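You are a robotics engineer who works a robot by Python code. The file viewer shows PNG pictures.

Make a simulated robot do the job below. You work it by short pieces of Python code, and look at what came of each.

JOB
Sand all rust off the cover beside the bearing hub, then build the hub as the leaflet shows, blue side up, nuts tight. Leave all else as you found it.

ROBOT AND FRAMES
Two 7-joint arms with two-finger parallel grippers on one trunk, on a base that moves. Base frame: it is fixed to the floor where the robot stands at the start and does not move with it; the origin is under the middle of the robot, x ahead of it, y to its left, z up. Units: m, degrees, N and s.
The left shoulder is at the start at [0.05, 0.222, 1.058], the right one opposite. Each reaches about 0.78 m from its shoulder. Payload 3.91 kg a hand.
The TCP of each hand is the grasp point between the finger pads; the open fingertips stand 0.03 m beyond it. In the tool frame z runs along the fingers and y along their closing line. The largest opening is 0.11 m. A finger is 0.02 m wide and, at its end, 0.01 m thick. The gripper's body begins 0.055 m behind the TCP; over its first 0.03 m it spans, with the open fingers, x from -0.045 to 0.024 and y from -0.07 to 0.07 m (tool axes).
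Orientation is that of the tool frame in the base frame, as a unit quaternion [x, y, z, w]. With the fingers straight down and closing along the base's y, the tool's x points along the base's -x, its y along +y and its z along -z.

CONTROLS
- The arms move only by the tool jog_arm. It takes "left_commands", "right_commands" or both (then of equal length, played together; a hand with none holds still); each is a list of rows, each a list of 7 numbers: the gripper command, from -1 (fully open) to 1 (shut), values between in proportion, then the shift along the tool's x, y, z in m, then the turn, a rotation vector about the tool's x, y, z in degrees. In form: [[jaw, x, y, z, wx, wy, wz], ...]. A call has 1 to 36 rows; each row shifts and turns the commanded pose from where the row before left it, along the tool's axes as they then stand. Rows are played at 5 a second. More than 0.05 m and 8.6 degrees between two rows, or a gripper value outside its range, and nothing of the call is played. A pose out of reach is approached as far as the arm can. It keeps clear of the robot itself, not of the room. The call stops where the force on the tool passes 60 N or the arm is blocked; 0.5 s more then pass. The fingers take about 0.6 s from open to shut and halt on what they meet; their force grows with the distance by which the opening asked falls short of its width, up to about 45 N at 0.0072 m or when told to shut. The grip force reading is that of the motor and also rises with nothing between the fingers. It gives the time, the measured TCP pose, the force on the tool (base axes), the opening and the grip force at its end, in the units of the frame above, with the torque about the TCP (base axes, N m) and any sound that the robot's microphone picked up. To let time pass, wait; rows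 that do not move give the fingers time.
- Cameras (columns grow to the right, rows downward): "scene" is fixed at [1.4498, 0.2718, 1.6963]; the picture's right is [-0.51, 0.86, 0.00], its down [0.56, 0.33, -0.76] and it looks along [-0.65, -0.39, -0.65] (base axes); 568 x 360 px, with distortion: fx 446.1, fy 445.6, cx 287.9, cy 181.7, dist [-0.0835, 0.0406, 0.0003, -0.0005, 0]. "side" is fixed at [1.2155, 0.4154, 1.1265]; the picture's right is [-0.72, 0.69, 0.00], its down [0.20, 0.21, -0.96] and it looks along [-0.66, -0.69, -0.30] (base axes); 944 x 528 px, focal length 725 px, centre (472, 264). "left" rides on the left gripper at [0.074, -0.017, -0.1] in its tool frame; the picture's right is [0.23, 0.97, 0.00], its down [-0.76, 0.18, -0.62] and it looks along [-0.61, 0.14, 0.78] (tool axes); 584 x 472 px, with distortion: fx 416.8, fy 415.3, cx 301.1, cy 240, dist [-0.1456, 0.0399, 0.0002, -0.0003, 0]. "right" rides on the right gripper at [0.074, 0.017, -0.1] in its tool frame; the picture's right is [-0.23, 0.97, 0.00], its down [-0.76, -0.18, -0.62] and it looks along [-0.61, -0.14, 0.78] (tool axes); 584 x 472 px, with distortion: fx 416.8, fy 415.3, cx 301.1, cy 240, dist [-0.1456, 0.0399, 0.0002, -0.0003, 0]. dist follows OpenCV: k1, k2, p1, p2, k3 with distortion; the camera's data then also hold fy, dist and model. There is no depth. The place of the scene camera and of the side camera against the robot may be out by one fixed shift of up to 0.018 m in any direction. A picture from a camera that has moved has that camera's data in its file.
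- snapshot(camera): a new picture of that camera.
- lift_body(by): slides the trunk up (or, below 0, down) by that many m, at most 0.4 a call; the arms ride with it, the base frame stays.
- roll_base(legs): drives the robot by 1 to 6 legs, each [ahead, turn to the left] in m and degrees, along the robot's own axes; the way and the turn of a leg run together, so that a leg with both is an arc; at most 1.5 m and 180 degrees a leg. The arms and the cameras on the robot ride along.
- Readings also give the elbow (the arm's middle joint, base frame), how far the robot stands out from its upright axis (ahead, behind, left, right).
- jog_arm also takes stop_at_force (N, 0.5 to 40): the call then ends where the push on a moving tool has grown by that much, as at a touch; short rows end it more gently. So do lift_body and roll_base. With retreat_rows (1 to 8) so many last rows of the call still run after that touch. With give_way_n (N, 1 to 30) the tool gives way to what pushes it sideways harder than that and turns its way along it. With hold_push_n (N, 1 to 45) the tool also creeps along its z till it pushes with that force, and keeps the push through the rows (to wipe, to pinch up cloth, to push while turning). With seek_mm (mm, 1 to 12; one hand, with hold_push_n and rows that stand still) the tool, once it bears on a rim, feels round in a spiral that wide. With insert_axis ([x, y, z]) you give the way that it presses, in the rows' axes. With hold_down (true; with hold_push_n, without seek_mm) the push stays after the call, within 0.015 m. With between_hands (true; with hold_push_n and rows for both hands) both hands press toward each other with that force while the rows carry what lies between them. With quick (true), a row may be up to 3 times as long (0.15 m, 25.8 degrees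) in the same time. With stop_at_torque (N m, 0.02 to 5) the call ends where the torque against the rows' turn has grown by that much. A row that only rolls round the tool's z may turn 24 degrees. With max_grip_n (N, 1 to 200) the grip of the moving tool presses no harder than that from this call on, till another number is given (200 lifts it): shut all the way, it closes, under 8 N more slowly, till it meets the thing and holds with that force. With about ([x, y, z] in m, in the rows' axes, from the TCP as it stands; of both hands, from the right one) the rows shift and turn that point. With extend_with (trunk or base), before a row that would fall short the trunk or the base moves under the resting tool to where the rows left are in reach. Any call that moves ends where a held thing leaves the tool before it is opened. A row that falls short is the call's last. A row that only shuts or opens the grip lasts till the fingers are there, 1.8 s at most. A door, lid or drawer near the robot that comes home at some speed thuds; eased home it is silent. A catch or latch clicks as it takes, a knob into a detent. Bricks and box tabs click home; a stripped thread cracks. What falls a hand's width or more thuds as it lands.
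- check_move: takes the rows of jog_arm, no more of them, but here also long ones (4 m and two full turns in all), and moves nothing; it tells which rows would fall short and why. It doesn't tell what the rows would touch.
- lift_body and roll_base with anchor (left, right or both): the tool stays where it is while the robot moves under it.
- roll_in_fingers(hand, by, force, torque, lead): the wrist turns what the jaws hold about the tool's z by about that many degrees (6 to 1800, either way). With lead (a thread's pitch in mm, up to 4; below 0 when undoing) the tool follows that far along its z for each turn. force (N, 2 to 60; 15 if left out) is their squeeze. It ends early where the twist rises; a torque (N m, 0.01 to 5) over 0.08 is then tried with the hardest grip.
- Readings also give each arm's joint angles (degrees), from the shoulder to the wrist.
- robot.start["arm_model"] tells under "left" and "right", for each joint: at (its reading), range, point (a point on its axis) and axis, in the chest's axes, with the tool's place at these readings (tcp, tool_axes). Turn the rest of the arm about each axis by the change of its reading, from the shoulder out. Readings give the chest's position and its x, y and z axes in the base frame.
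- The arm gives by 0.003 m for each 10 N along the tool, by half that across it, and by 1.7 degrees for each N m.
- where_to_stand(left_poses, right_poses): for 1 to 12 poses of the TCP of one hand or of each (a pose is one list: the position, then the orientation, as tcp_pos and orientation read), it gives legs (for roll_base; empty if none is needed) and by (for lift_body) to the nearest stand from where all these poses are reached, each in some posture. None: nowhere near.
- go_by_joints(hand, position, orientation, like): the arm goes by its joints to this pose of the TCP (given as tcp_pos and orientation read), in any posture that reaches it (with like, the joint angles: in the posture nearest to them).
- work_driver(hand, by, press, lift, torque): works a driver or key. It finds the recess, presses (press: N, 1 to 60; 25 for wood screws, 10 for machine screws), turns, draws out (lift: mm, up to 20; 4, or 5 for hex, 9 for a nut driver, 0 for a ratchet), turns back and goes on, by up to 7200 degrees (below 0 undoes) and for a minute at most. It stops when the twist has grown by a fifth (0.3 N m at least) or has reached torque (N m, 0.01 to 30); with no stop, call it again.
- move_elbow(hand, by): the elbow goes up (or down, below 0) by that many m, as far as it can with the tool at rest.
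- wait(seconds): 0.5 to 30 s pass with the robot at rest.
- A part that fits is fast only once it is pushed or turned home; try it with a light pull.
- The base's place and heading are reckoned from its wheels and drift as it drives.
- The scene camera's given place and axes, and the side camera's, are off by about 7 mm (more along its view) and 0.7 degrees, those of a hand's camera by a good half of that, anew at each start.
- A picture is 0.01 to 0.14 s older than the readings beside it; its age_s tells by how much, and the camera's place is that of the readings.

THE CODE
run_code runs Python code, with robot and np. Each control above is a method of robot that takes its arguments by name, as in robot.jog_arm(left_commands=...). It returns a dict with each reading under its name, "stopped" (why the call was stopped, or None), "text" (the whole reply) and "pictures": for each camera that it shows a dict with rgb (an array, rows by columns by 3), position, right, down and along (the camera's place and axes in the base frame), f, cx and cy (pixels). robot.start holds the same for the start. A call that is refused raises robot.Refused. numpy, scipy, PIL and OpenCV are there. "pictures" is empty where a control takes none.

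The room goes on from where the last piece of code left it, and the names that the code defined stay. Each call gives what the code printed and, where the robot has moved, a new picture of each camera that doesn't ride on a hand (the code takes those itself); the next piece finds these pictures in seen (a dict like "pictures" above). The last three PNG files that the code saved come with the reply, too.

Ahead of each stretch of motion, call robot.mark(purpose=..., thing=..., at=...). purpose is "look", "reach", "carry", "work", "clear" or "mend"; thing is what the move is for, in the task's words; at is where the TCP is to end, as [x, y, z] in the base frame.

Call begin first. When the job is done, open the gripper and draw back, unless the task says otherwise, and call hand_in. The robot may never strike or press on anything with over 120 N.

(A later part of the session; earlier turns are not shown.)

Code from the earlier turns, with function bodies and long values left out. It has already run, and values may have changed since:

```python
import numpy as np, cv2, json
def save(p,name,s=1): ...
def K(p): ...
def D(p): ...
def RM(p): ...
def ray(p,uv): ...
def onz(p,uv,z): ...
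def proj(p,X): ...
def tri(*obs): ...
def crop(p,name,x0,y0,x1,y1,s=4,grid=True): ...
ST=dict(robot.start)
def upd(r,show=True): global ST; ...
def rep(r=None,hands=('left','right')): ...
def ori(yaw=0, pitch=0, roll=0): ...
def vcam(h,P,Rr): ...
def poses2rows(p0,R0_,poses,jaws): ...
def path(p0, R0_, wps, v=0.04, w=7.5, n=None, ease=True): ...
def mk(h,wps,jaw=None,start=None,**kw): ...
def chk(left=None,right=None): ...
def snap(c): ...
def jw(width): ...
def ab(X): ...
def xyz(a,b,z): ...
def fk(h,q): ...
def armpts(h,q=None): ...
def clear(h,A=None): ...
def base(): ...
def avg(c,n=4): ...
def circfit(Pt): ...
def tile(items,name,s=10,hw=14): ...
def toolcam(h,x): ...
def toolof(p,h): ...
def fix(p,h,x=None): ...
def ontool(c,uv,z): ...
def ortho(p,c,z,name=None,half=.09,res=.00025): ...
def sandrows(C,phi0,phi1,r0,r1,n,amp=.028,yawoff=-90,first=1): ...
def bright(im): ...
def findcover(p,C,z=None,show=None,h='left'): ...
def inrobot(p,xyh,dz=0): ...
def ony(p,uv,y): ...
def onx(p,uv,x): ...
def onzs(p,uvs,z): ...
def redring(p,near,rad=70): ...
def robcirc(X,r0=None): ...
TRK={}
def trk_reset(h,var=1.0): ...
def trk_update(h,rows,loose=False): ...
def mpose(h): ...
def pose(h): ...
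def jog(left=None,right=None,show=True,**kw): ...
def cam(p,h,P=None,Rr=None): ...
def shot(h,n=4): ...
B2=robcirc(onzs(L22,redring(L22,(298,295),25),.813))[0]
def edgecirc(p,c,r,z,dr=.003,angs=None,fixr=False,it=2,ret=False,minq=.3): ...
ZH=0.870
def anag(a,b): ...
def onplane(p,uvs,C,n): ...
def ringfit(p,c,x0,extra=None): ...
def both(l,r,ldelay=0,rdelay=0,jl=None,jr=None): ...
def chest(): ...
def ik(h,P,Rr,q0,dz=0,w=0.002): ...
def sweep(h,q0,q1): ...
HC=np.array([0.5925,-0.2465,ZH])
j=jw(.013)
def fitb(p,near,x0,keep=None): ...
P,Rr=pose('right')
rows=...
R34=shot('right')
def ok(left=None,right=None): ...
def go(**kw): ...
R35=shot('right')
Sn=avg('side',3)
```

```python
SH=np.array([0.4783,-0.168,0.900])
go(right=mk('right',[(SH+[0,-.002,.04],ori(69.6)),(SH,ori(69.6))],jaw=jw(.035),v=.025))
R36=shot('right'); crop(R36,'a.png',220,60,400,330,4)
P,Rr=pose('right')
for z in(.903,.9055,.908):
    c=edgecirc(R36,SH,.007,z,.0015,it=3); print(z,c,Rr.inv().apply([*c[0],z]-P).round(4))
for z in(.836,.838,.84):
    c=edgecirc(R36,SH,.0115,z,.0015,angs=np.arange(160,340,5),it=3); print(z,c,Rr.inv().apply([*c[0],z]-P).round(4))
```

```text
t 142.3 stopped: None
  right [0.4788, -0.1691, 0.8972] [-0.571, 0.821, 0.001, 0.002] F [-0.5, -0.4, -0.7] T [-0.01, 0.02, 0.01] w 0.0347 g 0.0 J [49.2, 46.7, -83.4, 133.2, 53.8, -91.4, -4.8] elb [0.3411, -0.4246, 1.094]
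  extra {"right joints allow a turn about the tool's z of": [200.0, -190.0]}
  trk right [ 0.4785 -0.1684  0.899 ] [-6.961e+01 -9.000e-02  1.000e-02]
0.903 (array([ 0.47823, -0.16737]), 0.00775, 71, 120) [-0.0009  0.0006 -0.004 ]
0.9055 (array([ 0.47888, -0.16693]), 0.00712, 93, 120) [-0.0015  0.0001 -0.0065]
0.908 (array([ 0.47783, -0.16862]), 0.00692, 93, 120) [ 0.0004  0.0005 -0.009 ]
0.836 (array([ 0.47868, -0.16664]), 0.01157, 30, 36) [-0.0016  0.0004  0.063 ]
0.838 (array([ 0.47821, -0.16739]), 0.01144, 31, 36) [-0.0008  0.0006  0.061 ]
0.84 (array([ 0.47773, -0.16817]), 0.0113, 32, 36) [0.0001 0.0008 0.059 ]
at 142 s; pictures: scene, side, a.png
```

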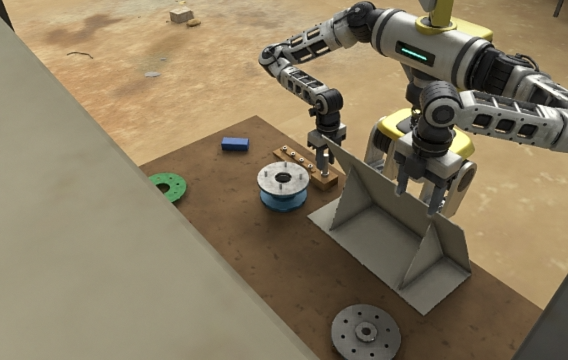

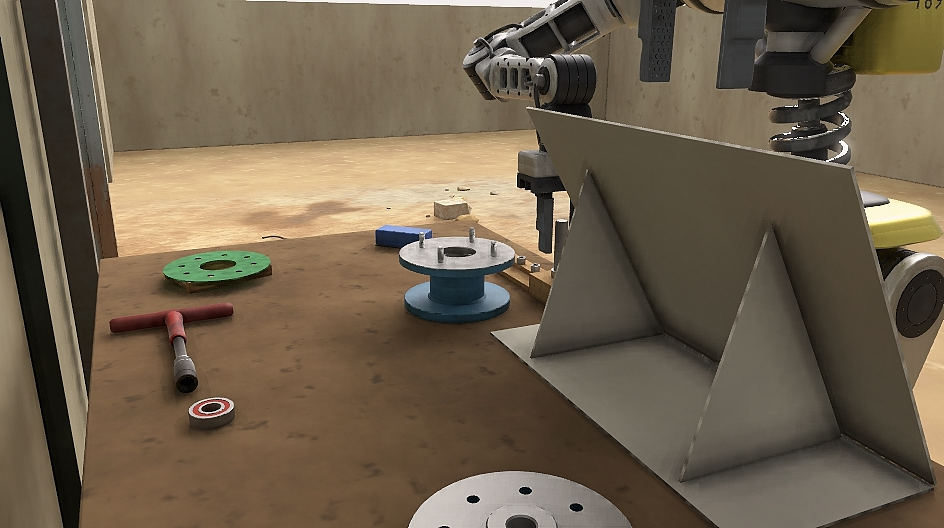

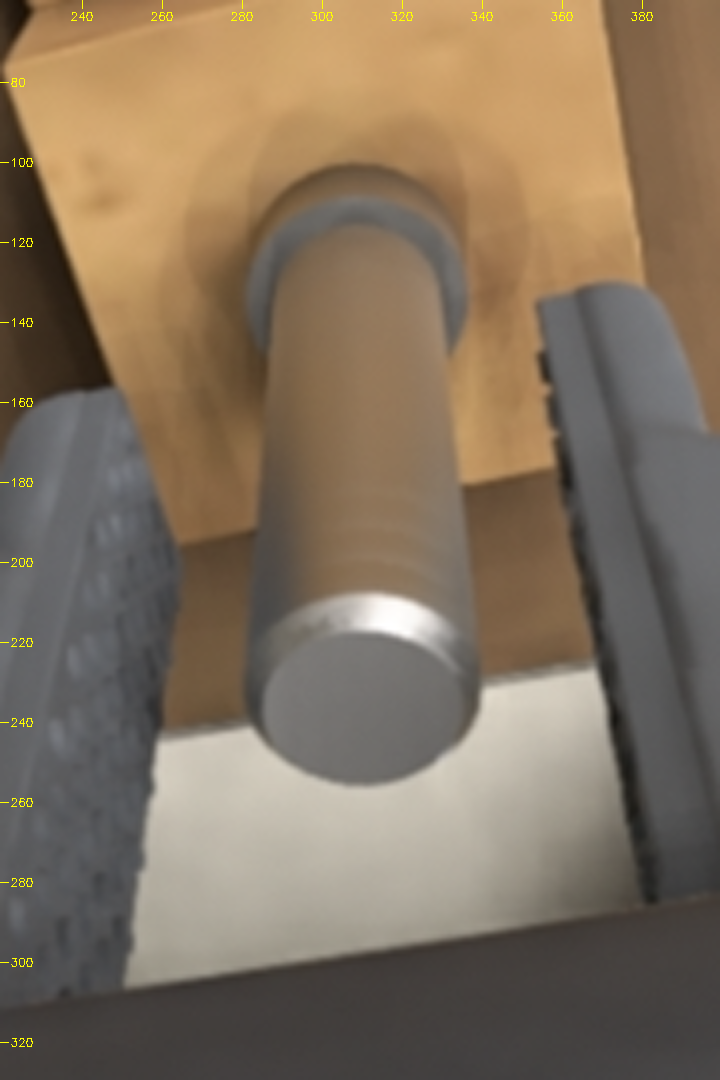

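```python
jog(right=[[jw(.03),-.0006,.0004,0,0,0,0],[1,0,0,0,0,0,0]])
P,Rr=pose('right'); HC=np.array([0.5930,-0.2458,ZH])
robot.mark(purpose='carry',thing='shaft into the hub',at=[0.593,-0.246,0.912])
rows=mk('right',[(P+[0,0,.04],Rr)],v=.02,ease=False)
rows+=mk('right',[(P+[.005,-.003,.085],Rr),(xyz(.565,-.012,1.003),ori(69.6)),([HC[0],HC[1],1.0],ori(69.6))],start=(P+[0,0,.04],Rr),v=.035)
go(right=rows); print(clear('right'))
R37=shot('right'); crop(R37,'a.png',150,0,480,330,3); Sn=avg('side',3); crop(Sn,'b.png',400,130,520,280,7)
```

```text
t 143.3 stopped: None
  right [0.4794, -0.166, 0.8994] [-0.571, 0.821, 0.001, 0.001] F [0.1, -0.3, 0.5] T [0.01, 0.05, 0.03] w 0.0164 g 45.2 J [49.3, 46.3, -83.3, 133.3, 54.0, -91.7, -4.5] elb [0.3419, -0.4223, 1.0915]
  extra {"right joints allow a turn about the tool's z of": [200.0, -190.0]}
  trk right [ 0.4786 -0.1672  0.8991] [-69.62  -0.11   0.  ]
t 145.8 stopped: None
  right [0.5939, -0.2461, 0.9986] [-0.571, 0.821, 0.0, -0.002] F [-0.2, 0.6, -1.1] T [-0.02, 0.02, 0.03] w 0.0164 g 45.3 J [66.5, 45.6, -70.1, 114.2, 76.1, -99.1, -24.6] elb [0.3795, -0.435, 1.1473]
  extra {"right joints allow a turn about the tool's z of": [200.0, -150.0]}
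  trk right [ 0.5933 -0.2459  0.9996] [-6.961e+01  4.000e-02 -3.000e-02]
[0.348, 0.162, 0.1]
at 146 s; pictures: scene, side, a.png, b.png
```

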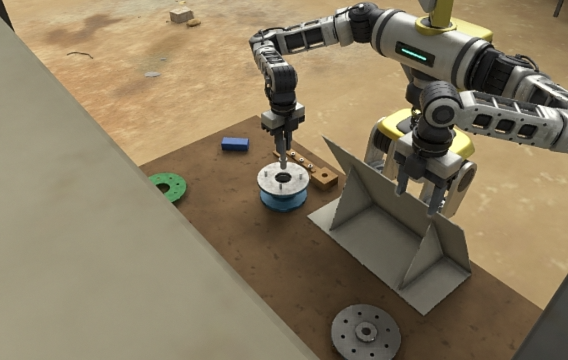

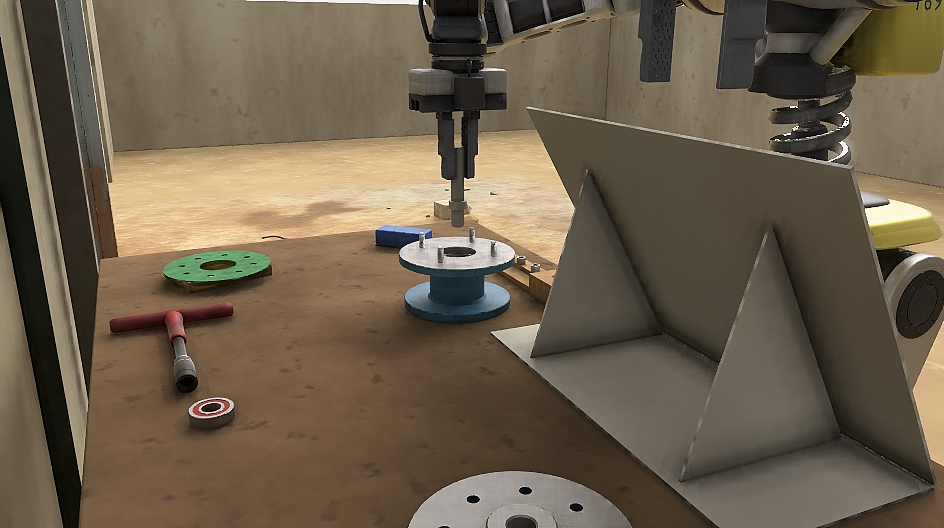

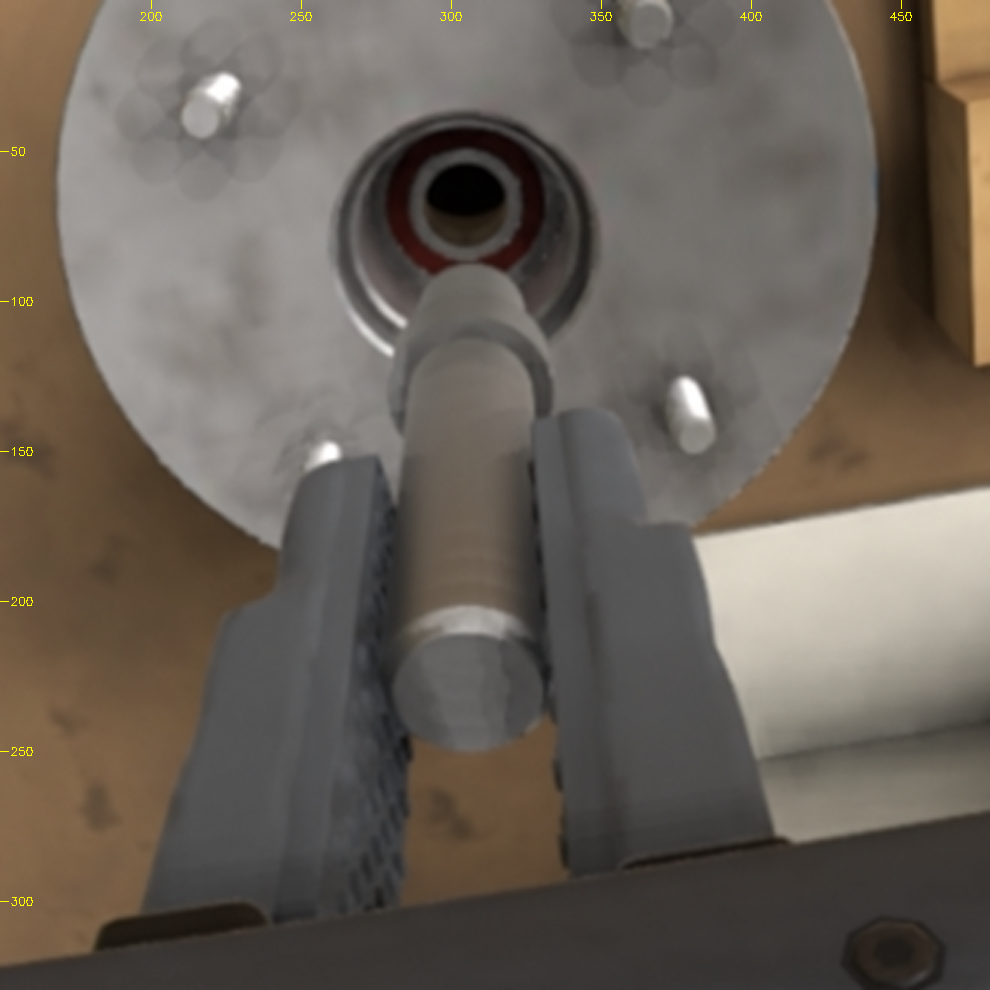

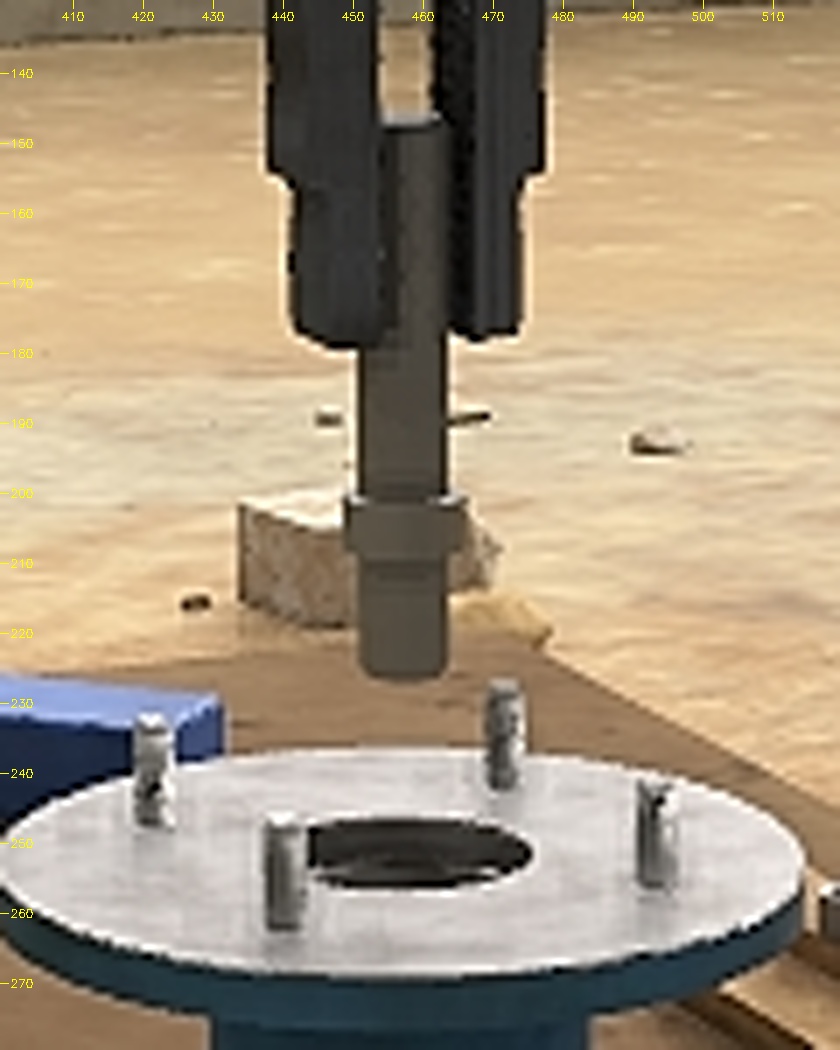

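```python
P,Rr=pose('right')
def intool(c,z): return Rr.inv().apply([c[0],c[1],z]-P).round(4)
c=edgecirc(R37,P,.0114,P[2]-.061,.0015,angs=np.arange(160,340,5),it=3); print('collar',c,intool(c[0],P[2]-.061))
c=edgecirc(R37,P,.007,P[2]+.007,.002,it=3); print('top',c,intool(c[0],P[2]+.007))
c=edgecirc(R37,P,.0084,P[2]-.0925,.002,angs=np.arange(200,300,4),it=3,fixr=True); print('tip',c,intool(c[0],P[2]-.0925))
c=edgecirc(R37,HC,.0085,.842,.0015,it=3); print('hole',c,intool(c[0],.842))
print('rim',edgecirc(R37,HC,.0747,ZH,.004,it=3),edgecirc(R37,HC,.0243,ZH,.0015))
go(right=mk('right',[([P[0],P[1],0.944],ori(69.6))],v=.02))
R38=shot('right'); crop(R38,'a.png',220,30,400,250,5); P,Rr=pose('right')
c=edgecirc(R38,P,.0114,P[2]-.061,.0015,angs=np.arange(160,340,5),it=3); print('collar',c)
print('rim',edgecirc(R38,HC,.0747,ZH,.004,it=3),edgecirc(R38,HC,.0243,ZH,.0015))
```

```text
collar (array([ 0.593  , -0.24681]), 0.01134, 29, 36) [ 0.0009 -0.0001  0.061 ]
top (array([ 0.59332, -0.24734]), 0.00701, 109, 120) [ 0.0013 -0.0006 -0.007 ]
tip (array([ 0.59276, -0.24652]), 0.0084, 25, 25) [0.0007 0.0002 0.0925]
hole (array([ 0.59382, -0.24603]), 0.00846, 116, 120) [-0.0002 -0.0007  0.1576]
rim (array([ 0.59403, -0.24536]), 0.07512, 59, 83) (array([ 0.59397, -0.2463 ]), 0.02368, 82, 120)
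t 147.1 stopped: None
  right [0.5941, -0.2446, 0.9438] [-0.571, 0.821, 0.0, -0.002] F [-0.5, 0.2, -2.0] T [0.0, 0.01, 0.01] w 0.0164 g 45.3 J [60.8, 45.2, -73.5, 111.6, 69.5, -93.0, -26.3] elb [0.3694, -0.4274, 1.1268]
  extra {"right joints allow a turn about the tool's z of": [210.0, -150.0]}
  trk right [ 0.5935 -0.2455  0.9439] [-6.961e+01  4.000e-02 -3.000e-02]
collar (array([ 0.59323, -0.24657]), 0.01133, 31, 36)
rim (array([ 0.59416, -0.24638]), 0.07471, 74, 87) (array([ 0.59358, -0.24689]), 0.02417, 77, 120)
at 147 s; pictures: scene, side, a.png
```

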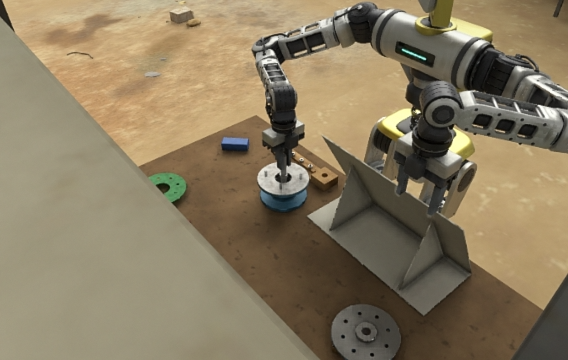

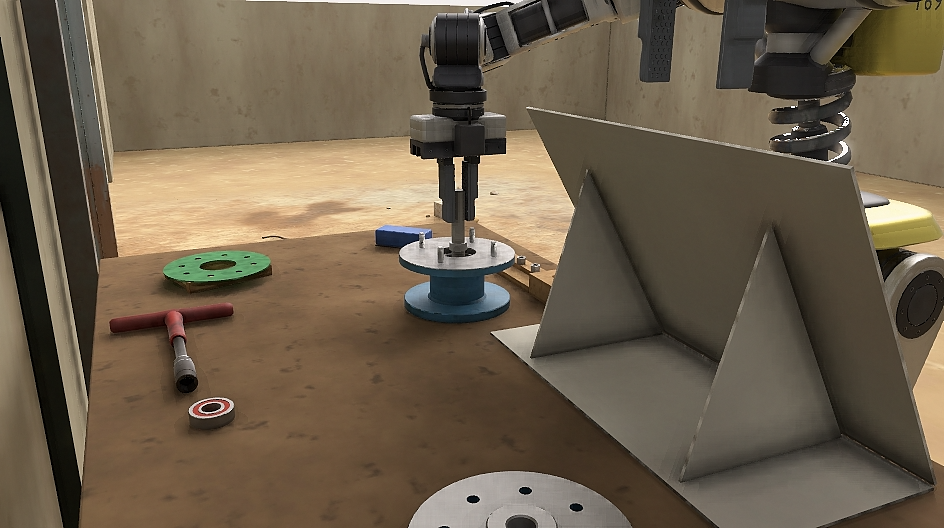

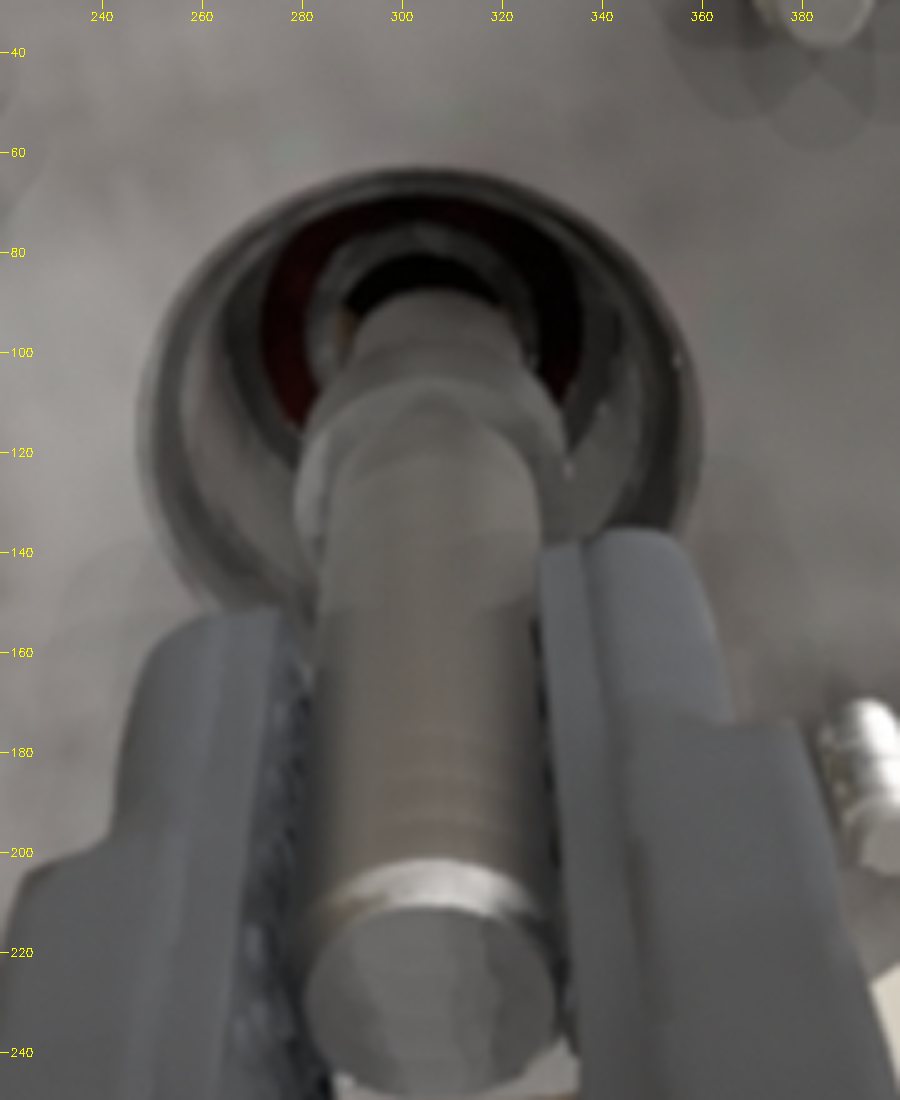

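```python
robot.mark(purpose='work',thing='seat the shaft',at=[0.5938,-0.2463,0.913])
r=jog(right=[[1,0,-.0008,.003,0,0,0]]+[[1,0,0,.004,0,0,0]]*9,stop_at_force=6)
R39=shot('right'); crop(R39,'a.png',220,30,400,250,5)
```

```text
t 149.8 stopped: stopped in row 10 (right hand): the force on the tool changed by as much as was asked; the commanded pose now lies on the row's line, as far along as the tool got
  right [0.5938, -0.2458, 0.9115] [-0.571, 0.821, 0.0, -0.002] F [-0.2, -0.3, 0.5] T [-0.03, 0.01, -0.02] w 0.0164 g 45.0 J [57.5, 44.3, -75.4, 108.7, 65.7, -89.2, -27.6] elb [0.3714, -0.4239, 1.1141]
  extra {"right joints allow a turn about the tool's z of": [220.0, -150.0], 'stopped in row 10 (right hand)': "the force on the tool changed by as much as was asked; the commanded pose now lies on the row's line, as far along as the tool got"}
  trk right [ 0.5938 -0.2457  0.9115] [-6.961e+01  7.000e-02 -5.000e-02]
at 150 s; pictures: scene, side, a.png
```

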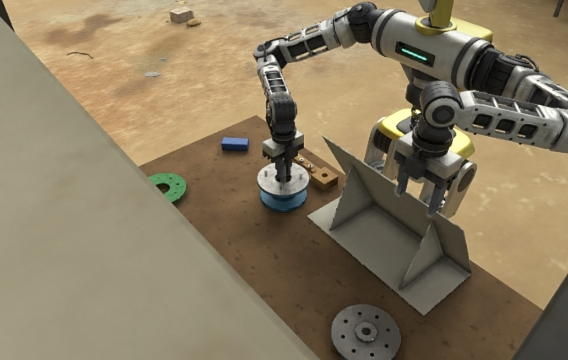

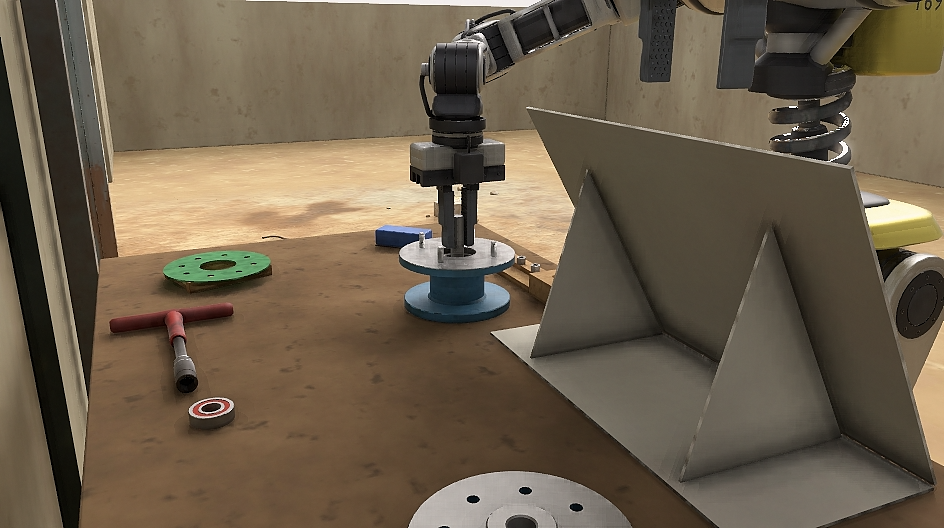

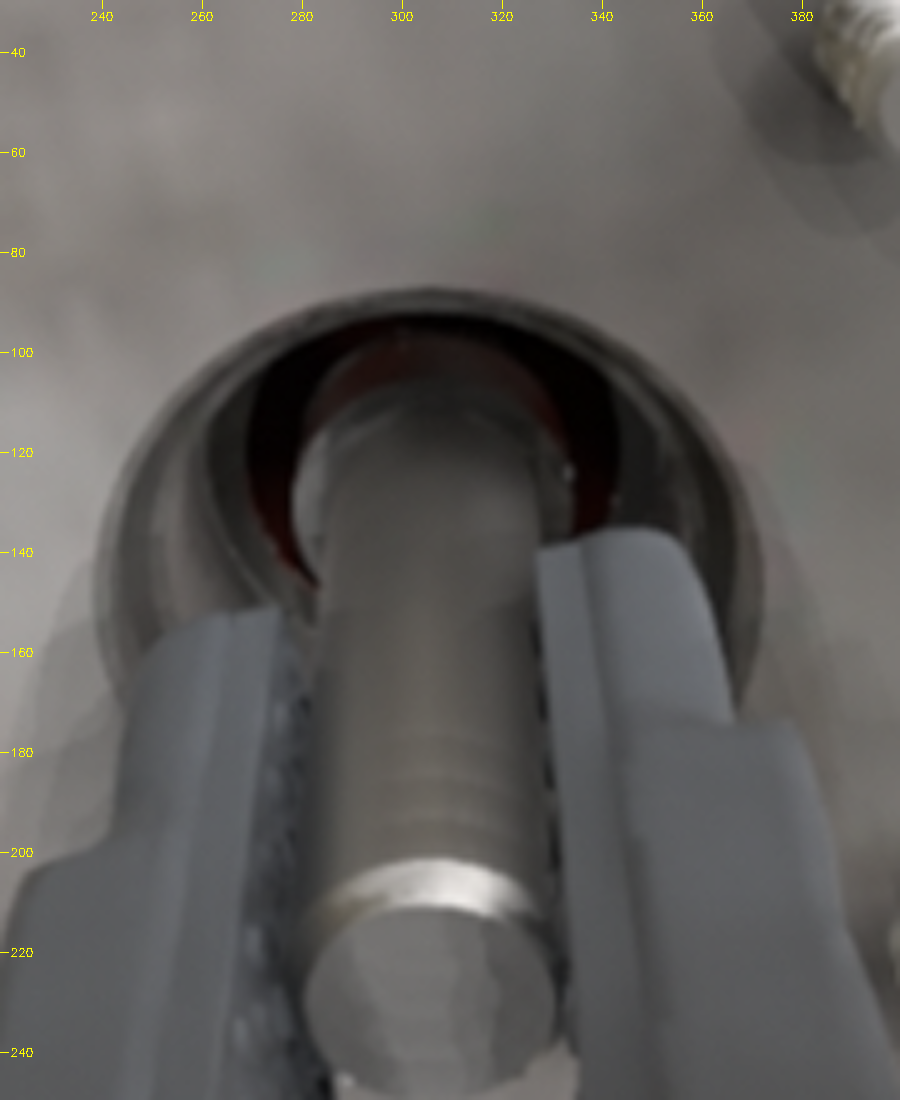

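```python
print('table edge',ab(onz(R35,(436,10),.801)),ab(onz(R35,(445,150),.801)))
r=jog(right=[[1,0,0,0,0,0,0]]*4,hold_push_n=25); print([l for l in r['text'].split('\n') if 'sound' in l or 'click' in l])
robot.mark(purpose='clear',thing='shaft',at=xyz(.70,-.05,1.0).round(3).tolist())
j=jw(.04)
jog(right=[[1,0,0,-.005,0,0,0],[j,0,0,0,0,0,0],[j,0,0,-.015,0,0,0],[j,0,0,-.03,0,0,0],[j,0,0,-.02,0,0,0]])
R40=shot('right'); crop(R40,'a.png',200,0,420,250,4); Sn=avg('side',3); crop(Sn,'b.png',400,180,520,280,8)
```

```text
table edge [ 0.4288 -0.0384  0.801 ] [0.4276 0.0522 0.801 ]
t 150.7 stopped: None
  right [0.5935, -0.2457, 0.9114] [-0.571, 0.821, -0.002, -0.002] F [-3.5, 0.1, 25.2] T [-0.02, 0.22, 0.01] w 0.0164 g 45.0 J [57.3, 44.2, -75.3, 108.5, 65.4, -89.0, -27.8] elb [0.3688, -0.4229, 1.1122]
  extra {'left_mean force': [0.08, -0.15, -0.04], 'right_mean force': [-2.61, -0.54, 16.21], "right joints allow a turn about the tool's z of": [220.0, -150.0]}
  trk right [ 0.5937 -0.2457  0.9114] [-6.962e+01  1.100e-01 -3.000e-02]
[]
t 152.3 stopped: None
  right [0.5939, -0.245, 0.9695] [-0.571, 0.821, -0.003, -0.002] F [-0.2, -0.7, 0.9] T [-0.01, 0.0, -0.03] w 0.04 g 0.1 J [62.5, 45.2, -71.1, 113.1, 71.7, -96.2, -25.6] elb [0.376, -0.4336, 1.1345]
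  extra {"right joints allow a turn about the tool's z of": [200.0, -150.0]}
  trk right [ 0.5938 -0.2454  0.9752] [-69.62   0.16   0.  ]
at 152 s; pictures: scene, side, a.png, b.png
```

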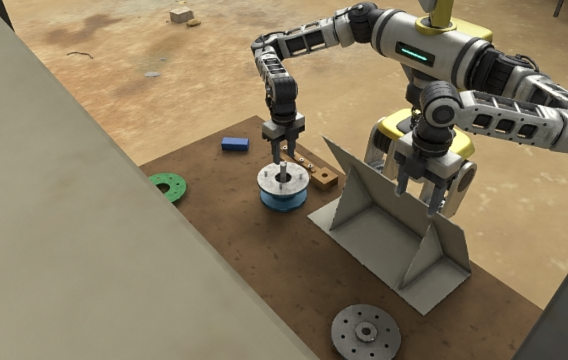

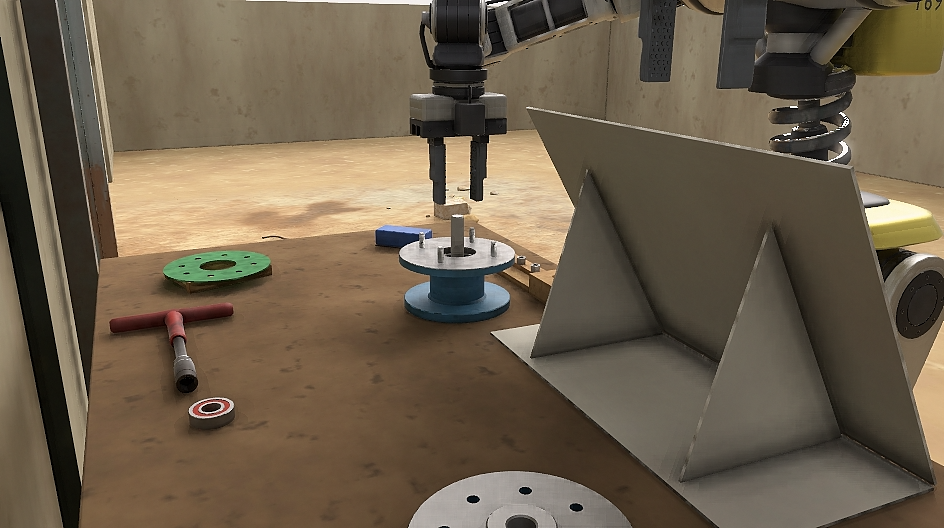

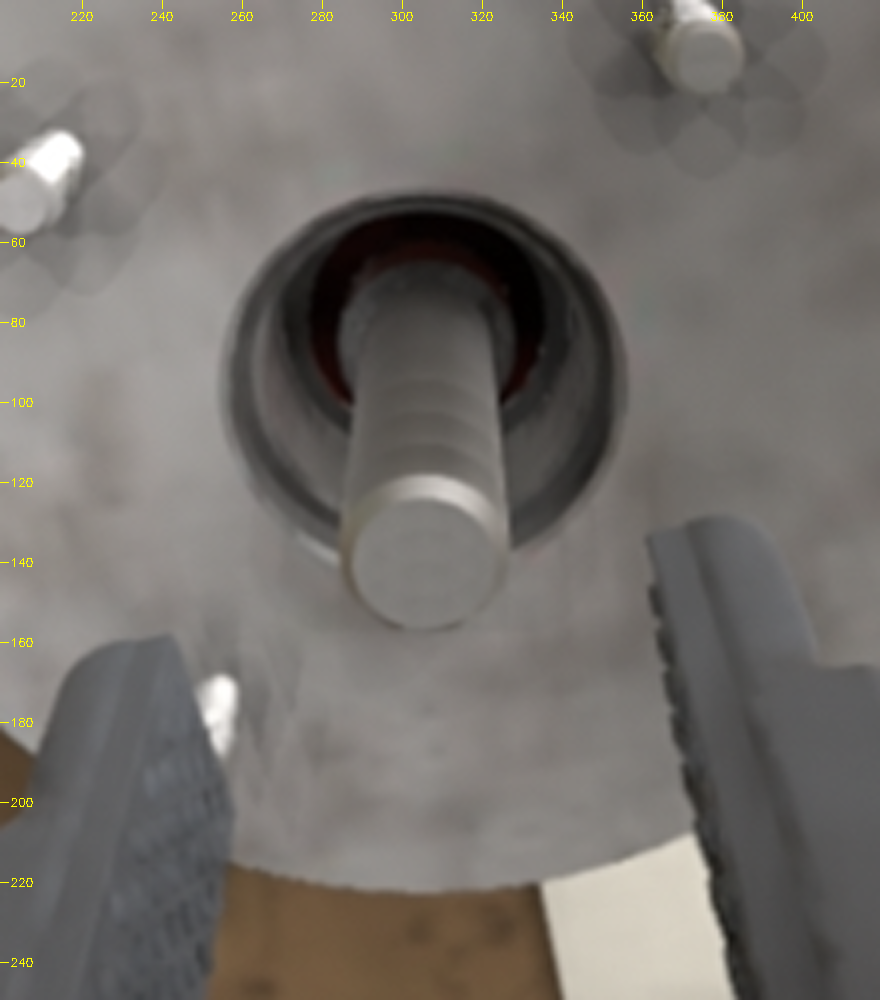

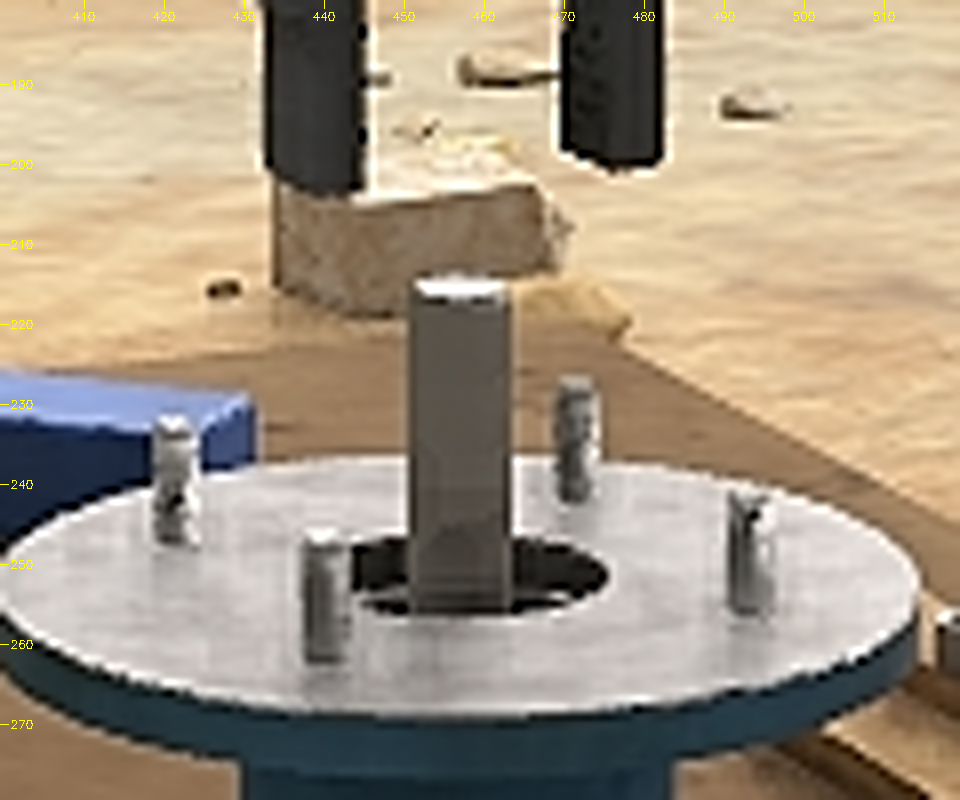

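```python
_jog0=jog
PUSHED={}
def jog(left=None,right=None,show=True,**kw):
    for h,x in(('left',left),('right',right)):
        if x is not None and PUSHED.get(h):
            z=TRK[h]['R'].apply([0,0,1]); TRK[h]['C']=TRK[h]['C']+1e4*np.outer(z,z); PUSHED[h]=False
    r=_jog0(left=left,right=right,show=show,**kw)
    for h,x in(('left',left),('right',right)):
        if x is not None and 'hold_push_n' in kw: PUSHED[h]=True
    for l in r['text'].split('\n'):
        if any(w in l for w in('sound','click','thud','crack','heard')): print('  !!',l)
    return r
robot.mark(purpose='reach',thing='second bearing',at=[0.953,-0.185,0.83])
upd(robot.roll_base(legs=[[0.08,0]]),False); r=upd(robot.lift_body(by=-0.09,anchor='both')); trk_reset('right'); trk_reset('left'); print(base(),clear('left'),clear('right'),ST['chest position'])
OB=ori(2,25); zt=OB.apply([0,0,1]); xt=OB.apply([1,0,0])
B2c=np.array([B2[0],B2[1],.807])
T=B2c-0.025*zt+[-.01,0,.06]
go(right=mk('right',[(T,OB)],jaw=jw(.062),v=.04)); print(clear('right'),[ab(x) for x in armpts('right')[[1,3,5]]])
R41=shot('right'); save(R41,'a.png',2)
```

```text
t 157.1 stopped: None
  left [0.8426, 0.1354, 1.1395] [0.176, 0.984, -0.001, 0.0] F [0.8, -0.3, -0.2] T [-0.02, 0.02, -0.01] w 0.0655 g 0.0 J [114.2, 53.7, -86.9, 96.1, -72.5, 110.5, -134.4] elb [0.7143, 0.3723, 1.2246]
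  right [0.6673, -0.2715, 0.9699] [-0.571, 0.821, 0.0, -0.003] F [1.0, -0.7, -0.8] T [-0.01, -0.01, -0.02] w 0.04 g 0.2 J [71.7, 44.1, -64.8, 114.4, 82.8, -106.5, -22.9] elb [0.4631, -0.4612, 1.0817]
  extra {'stops so far': 1}
(array([0.3208, 0.1438]), 0.5) [0.187, 0.198, 0.155] [0.274, 0.175, 0.145] [0.3522, 0.0234, 1.1431]
t 160.0 stopped: None
  right [0.9441, -0.1868, 0.8888] [-0.016, 0.976, 0.005, 0.218] F [-0.3, -0.2, -1.1] T [0.02, 0.01, -0.03] w 0.0623 g 0.1 J [71.2, 2.6, -67.7, 51.4, 52.3, -70.7, 23.8] elb [0.5946, -0.2916, 1.0519]
  extra {"right joints allow a turn about the tool's z of": [170.0, -200.0], 'stops so far': 1}
  trk right [ 0.9436 -0.1861  0.8892] [ -1.92 -25.09  -0.09]
[0.141, 0.136, 0.264] [array([ 0.3729, -0.0755,  1.1394]), array([ 0.6574, -0.0672,  1.0505]), array([0.8744, 0.1228, 1.0611])]
at 160 s; pictures: scene, side, a.png
```

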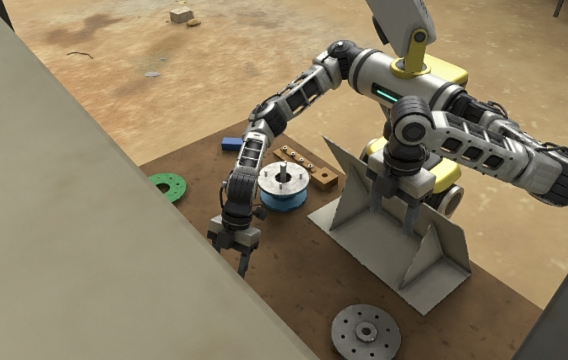

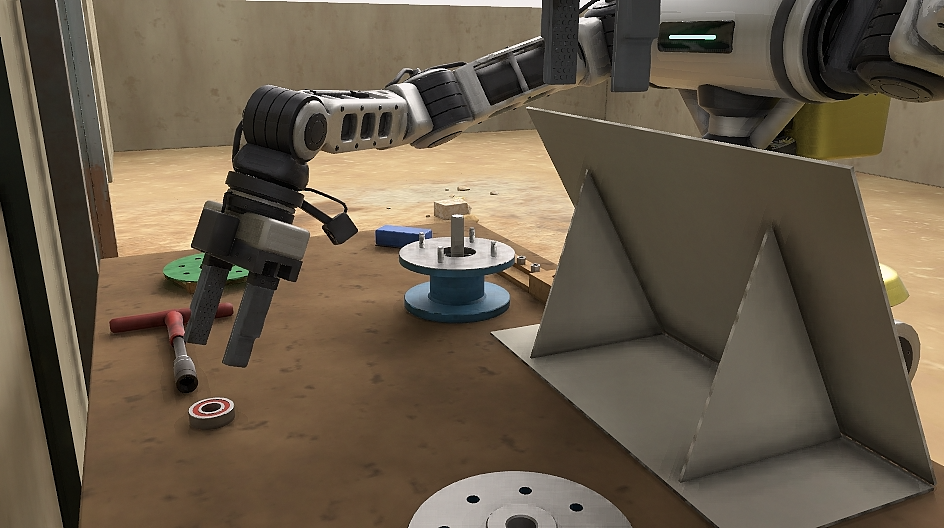

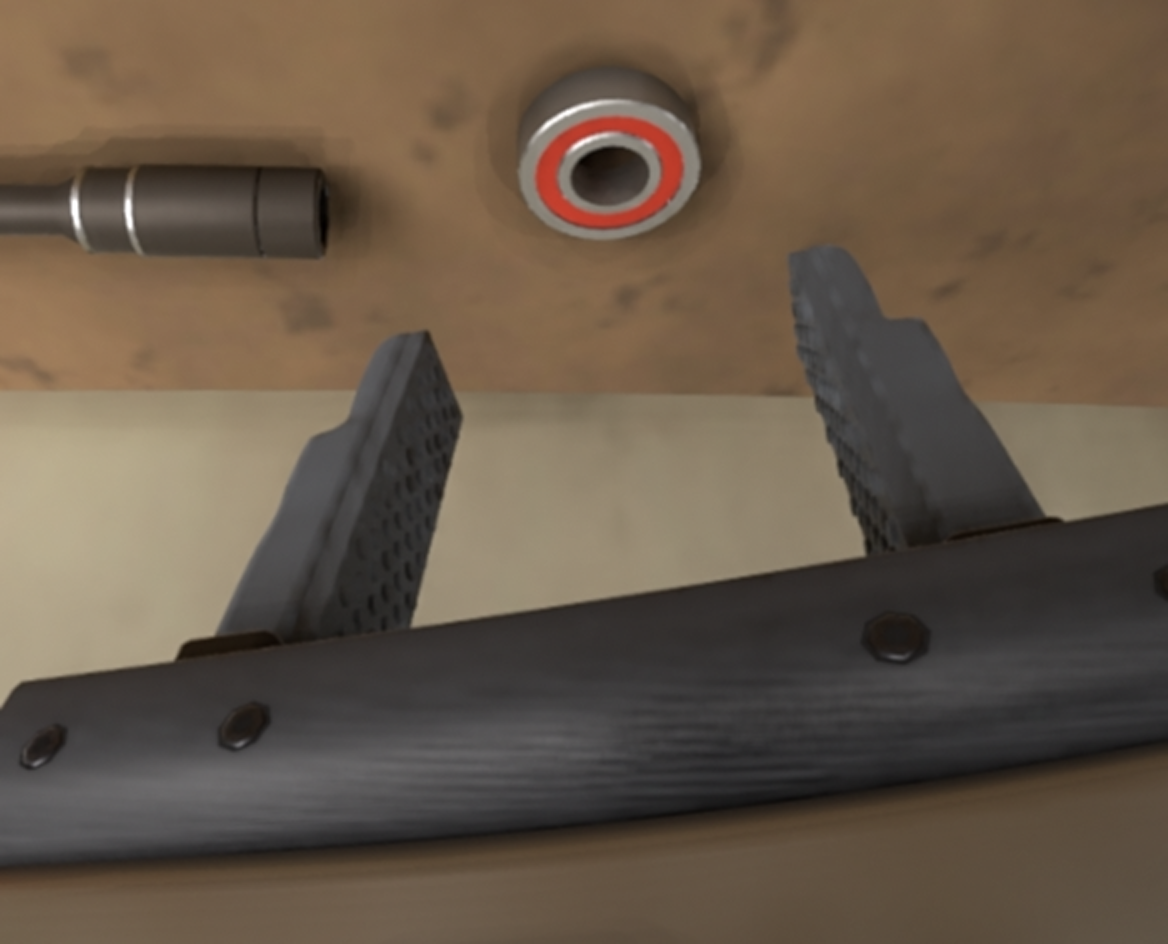

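```python
print({k:v for k,v in ST.items() if k not in robot.start})
print(ST['text'])
c=redring(R41,(305,86),60)
for z in(.812,.813,.814): print(z,robcirc(onzs(R41,c,z)))
print('socket',[ab(onz(R41,uv,.811)) for uv in((162,84),(162,128),(37,88),(37,120))])
```

```text
{"left joints allow a turn about the tool's z of": [40.0, -310.0], 'left_mean force': [0.08, -0.15, -0.04], 'right_mean force': [-2.61, -0.54, 16.21], 'stopped in row 6 (left hand)': "the force on the tool changed by as much as was asked; the commanded pose now lies on the row's line, as far along as the tool got", 'stopped in row 5 (left hand)': "the force on the tool changed by as much as was asked; the commanded pose now lies on the row's line, as far along as the tool got", 'stopped in row 7 (left hand)': "the force on the tool changed by as much as was asked; the commanded pose now lies on the row's line, as far along as the tool got", "right joints allow a turn about the tool's z of": [170.0, -200.0], 'stopped in row 7 (right hand)': "the force on the tool changed by as much as was asked; the commanded pose now lies on the row's line, as far along as the tool got", 'right hand out of reach, approached as far as the arm can': 'row 6 (row 6: joint 4 at its end (1 is at the shoulder); short by 0.006 m and 0.0 degrees)', 'stopped in row 10 (right hand)': "the force on the tool changed by as much as was asked; the commanded pose now lies on the row's line, as far along as the tool got", 'the trunk leant on something, up to 17 N': '', 'stops so far': 1, 'stopped in leg 1': 'the robot was blocked (trunk on something outside, right, 0.80 m up); the commanded pose is now the measured one'}
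time: 160.0
left_tcp_pos: [0.8426, 0.1353, 1.139]
left_orientation: [0.176, 0.984, -0.001, 0.0]
left_contact_force: [0.3, 0.3, 0.2]
left_ft_torque: [0.01, 0.03, 0.02]
left_gripper_width: 0.0655
left_grasp_force: 0.1
left_joint angles: [114.4, 53.5, -86.8, 95.8, -72.3, 110.8, -134.4]
left_elbow: [0.7133, 0.3717, 1.2193]
right_tcp_pos: [0.9441, -0.1868, 0.8888]
right_orientation: [-0.016, 0.976, 0.005, 0.218]
right_contact_force: [-0.3, -0.2, -1.1]
right_ft_torque: [0.02, 0.01, -0.03]
right_gripper_width: 0.0623
right_grasp_force: 0.1
right_joint angles: [71.2, 2.6, -67.7, 51.4, 52.3, -70.7, 23.8]
right_elbow: [0.5946, -0.2916, 1.0519]
right joints allow a turn about the tool's z of: [170.0, -200.0]
trunk travel left (down, up): [-0.383, 0.099]
robot x, y, heading: [0.3508, 0.023, -19.9]
stands out: [0.663, 0.293, 0.513, 0.293]
chest position: [0.3512, 0.0253, 1.1394]
chest axes: [[0.9412, -0.3379, 0.0], [0.3379, 0.9412, 0.0], [0.0, 0.0, 1.0]]
stops so far: 1
0.812 (array([ 0.96506, -0.18319,  0.01578]), np.float64(4e-05))
0.813 (array([ 0.96412, -0.18313,  0.01567]), np.float64(4e-05))
0.814 (array([ 0.96319, -0.18308,  0.01555]), np.float64(4e-05))
socket [array([0.9716, 0.1048, 0.811 ]), array([0.9988, 0.1023, 0.811 ]), array([0.9755, 0.0527, 0.811 ]), array([0.9949, 0.0463, 0.811 ])]
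at 160 s; pictures: none, as the robot has not moved
```

```python
def upd(r,show=True):
    for k,v in r.items():
        if k!='pictures': ST[k]=v
    if show: rep(r)
    elif r.get('stopped') and 'force on the tool changed' not in r['stopped']: print('STOP:',r['stopped'])
    if any('leant' in k for k in r): print('LEANT',[k for k in r if 'leant' in k])
    return r
G=np.array([0.9557,-0.1834,0.835])
go(right=mk('right',[(G,OB)],jaw=jw(.056),v=.02)); print(clear('right'))
R42=shot('right'); save(R42,'a.png',2); P,Rr=pose('right')
c=redring(R42,(305,165),70)
for z in(.812,.813,.814): 
    q=robcirc(onzs(R42,c,z)); print(z,q,(q[0][:2]-P[:2]).round(4))
Sn=avg('side',2); crop(Sn,'b.png',150,340,290,450,7)
```

```text
t 161.2 stopped: None
  right [0.9545, -0.1824, 0.8333] [-0.016, 0.976, 0.005, 0.218] F [0.0, -1.0, -0.2] T [-0.01, 0.01, 0.03] w 0.0564 g 0.0 J [67.9, -3.2, -68.1, 38.8, 50.8, -62.2, 19.1] elb [0.5968, -0.2641, 1.0352]
  extra {"right joints allow a turn about the tool's z of": [160.0, -190.0], 'stops so far': 1}
  trk right [ 0.9552 -0.183   0.8344] [ -1.94 -25.06  -0.06]
[0.115, 0.115, 0.278]
0.812 (array([ 0.96532, -0.18517,  0.01564]), np.float64(6e-05)) [ 0.0101 -0.0021]
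0.813 (array([ 0.96391, -0.18501,  0.01545]), np.float64(6e-05)) [ 0.0087 -0.002 ]
0.814 (array([ 0.9625 , -0.18485,  0.01526]), np.float64(6e-05)) [ 0.0073 -0.0018]
at 161 s; pictures: scene, side, a.png, b.png
```

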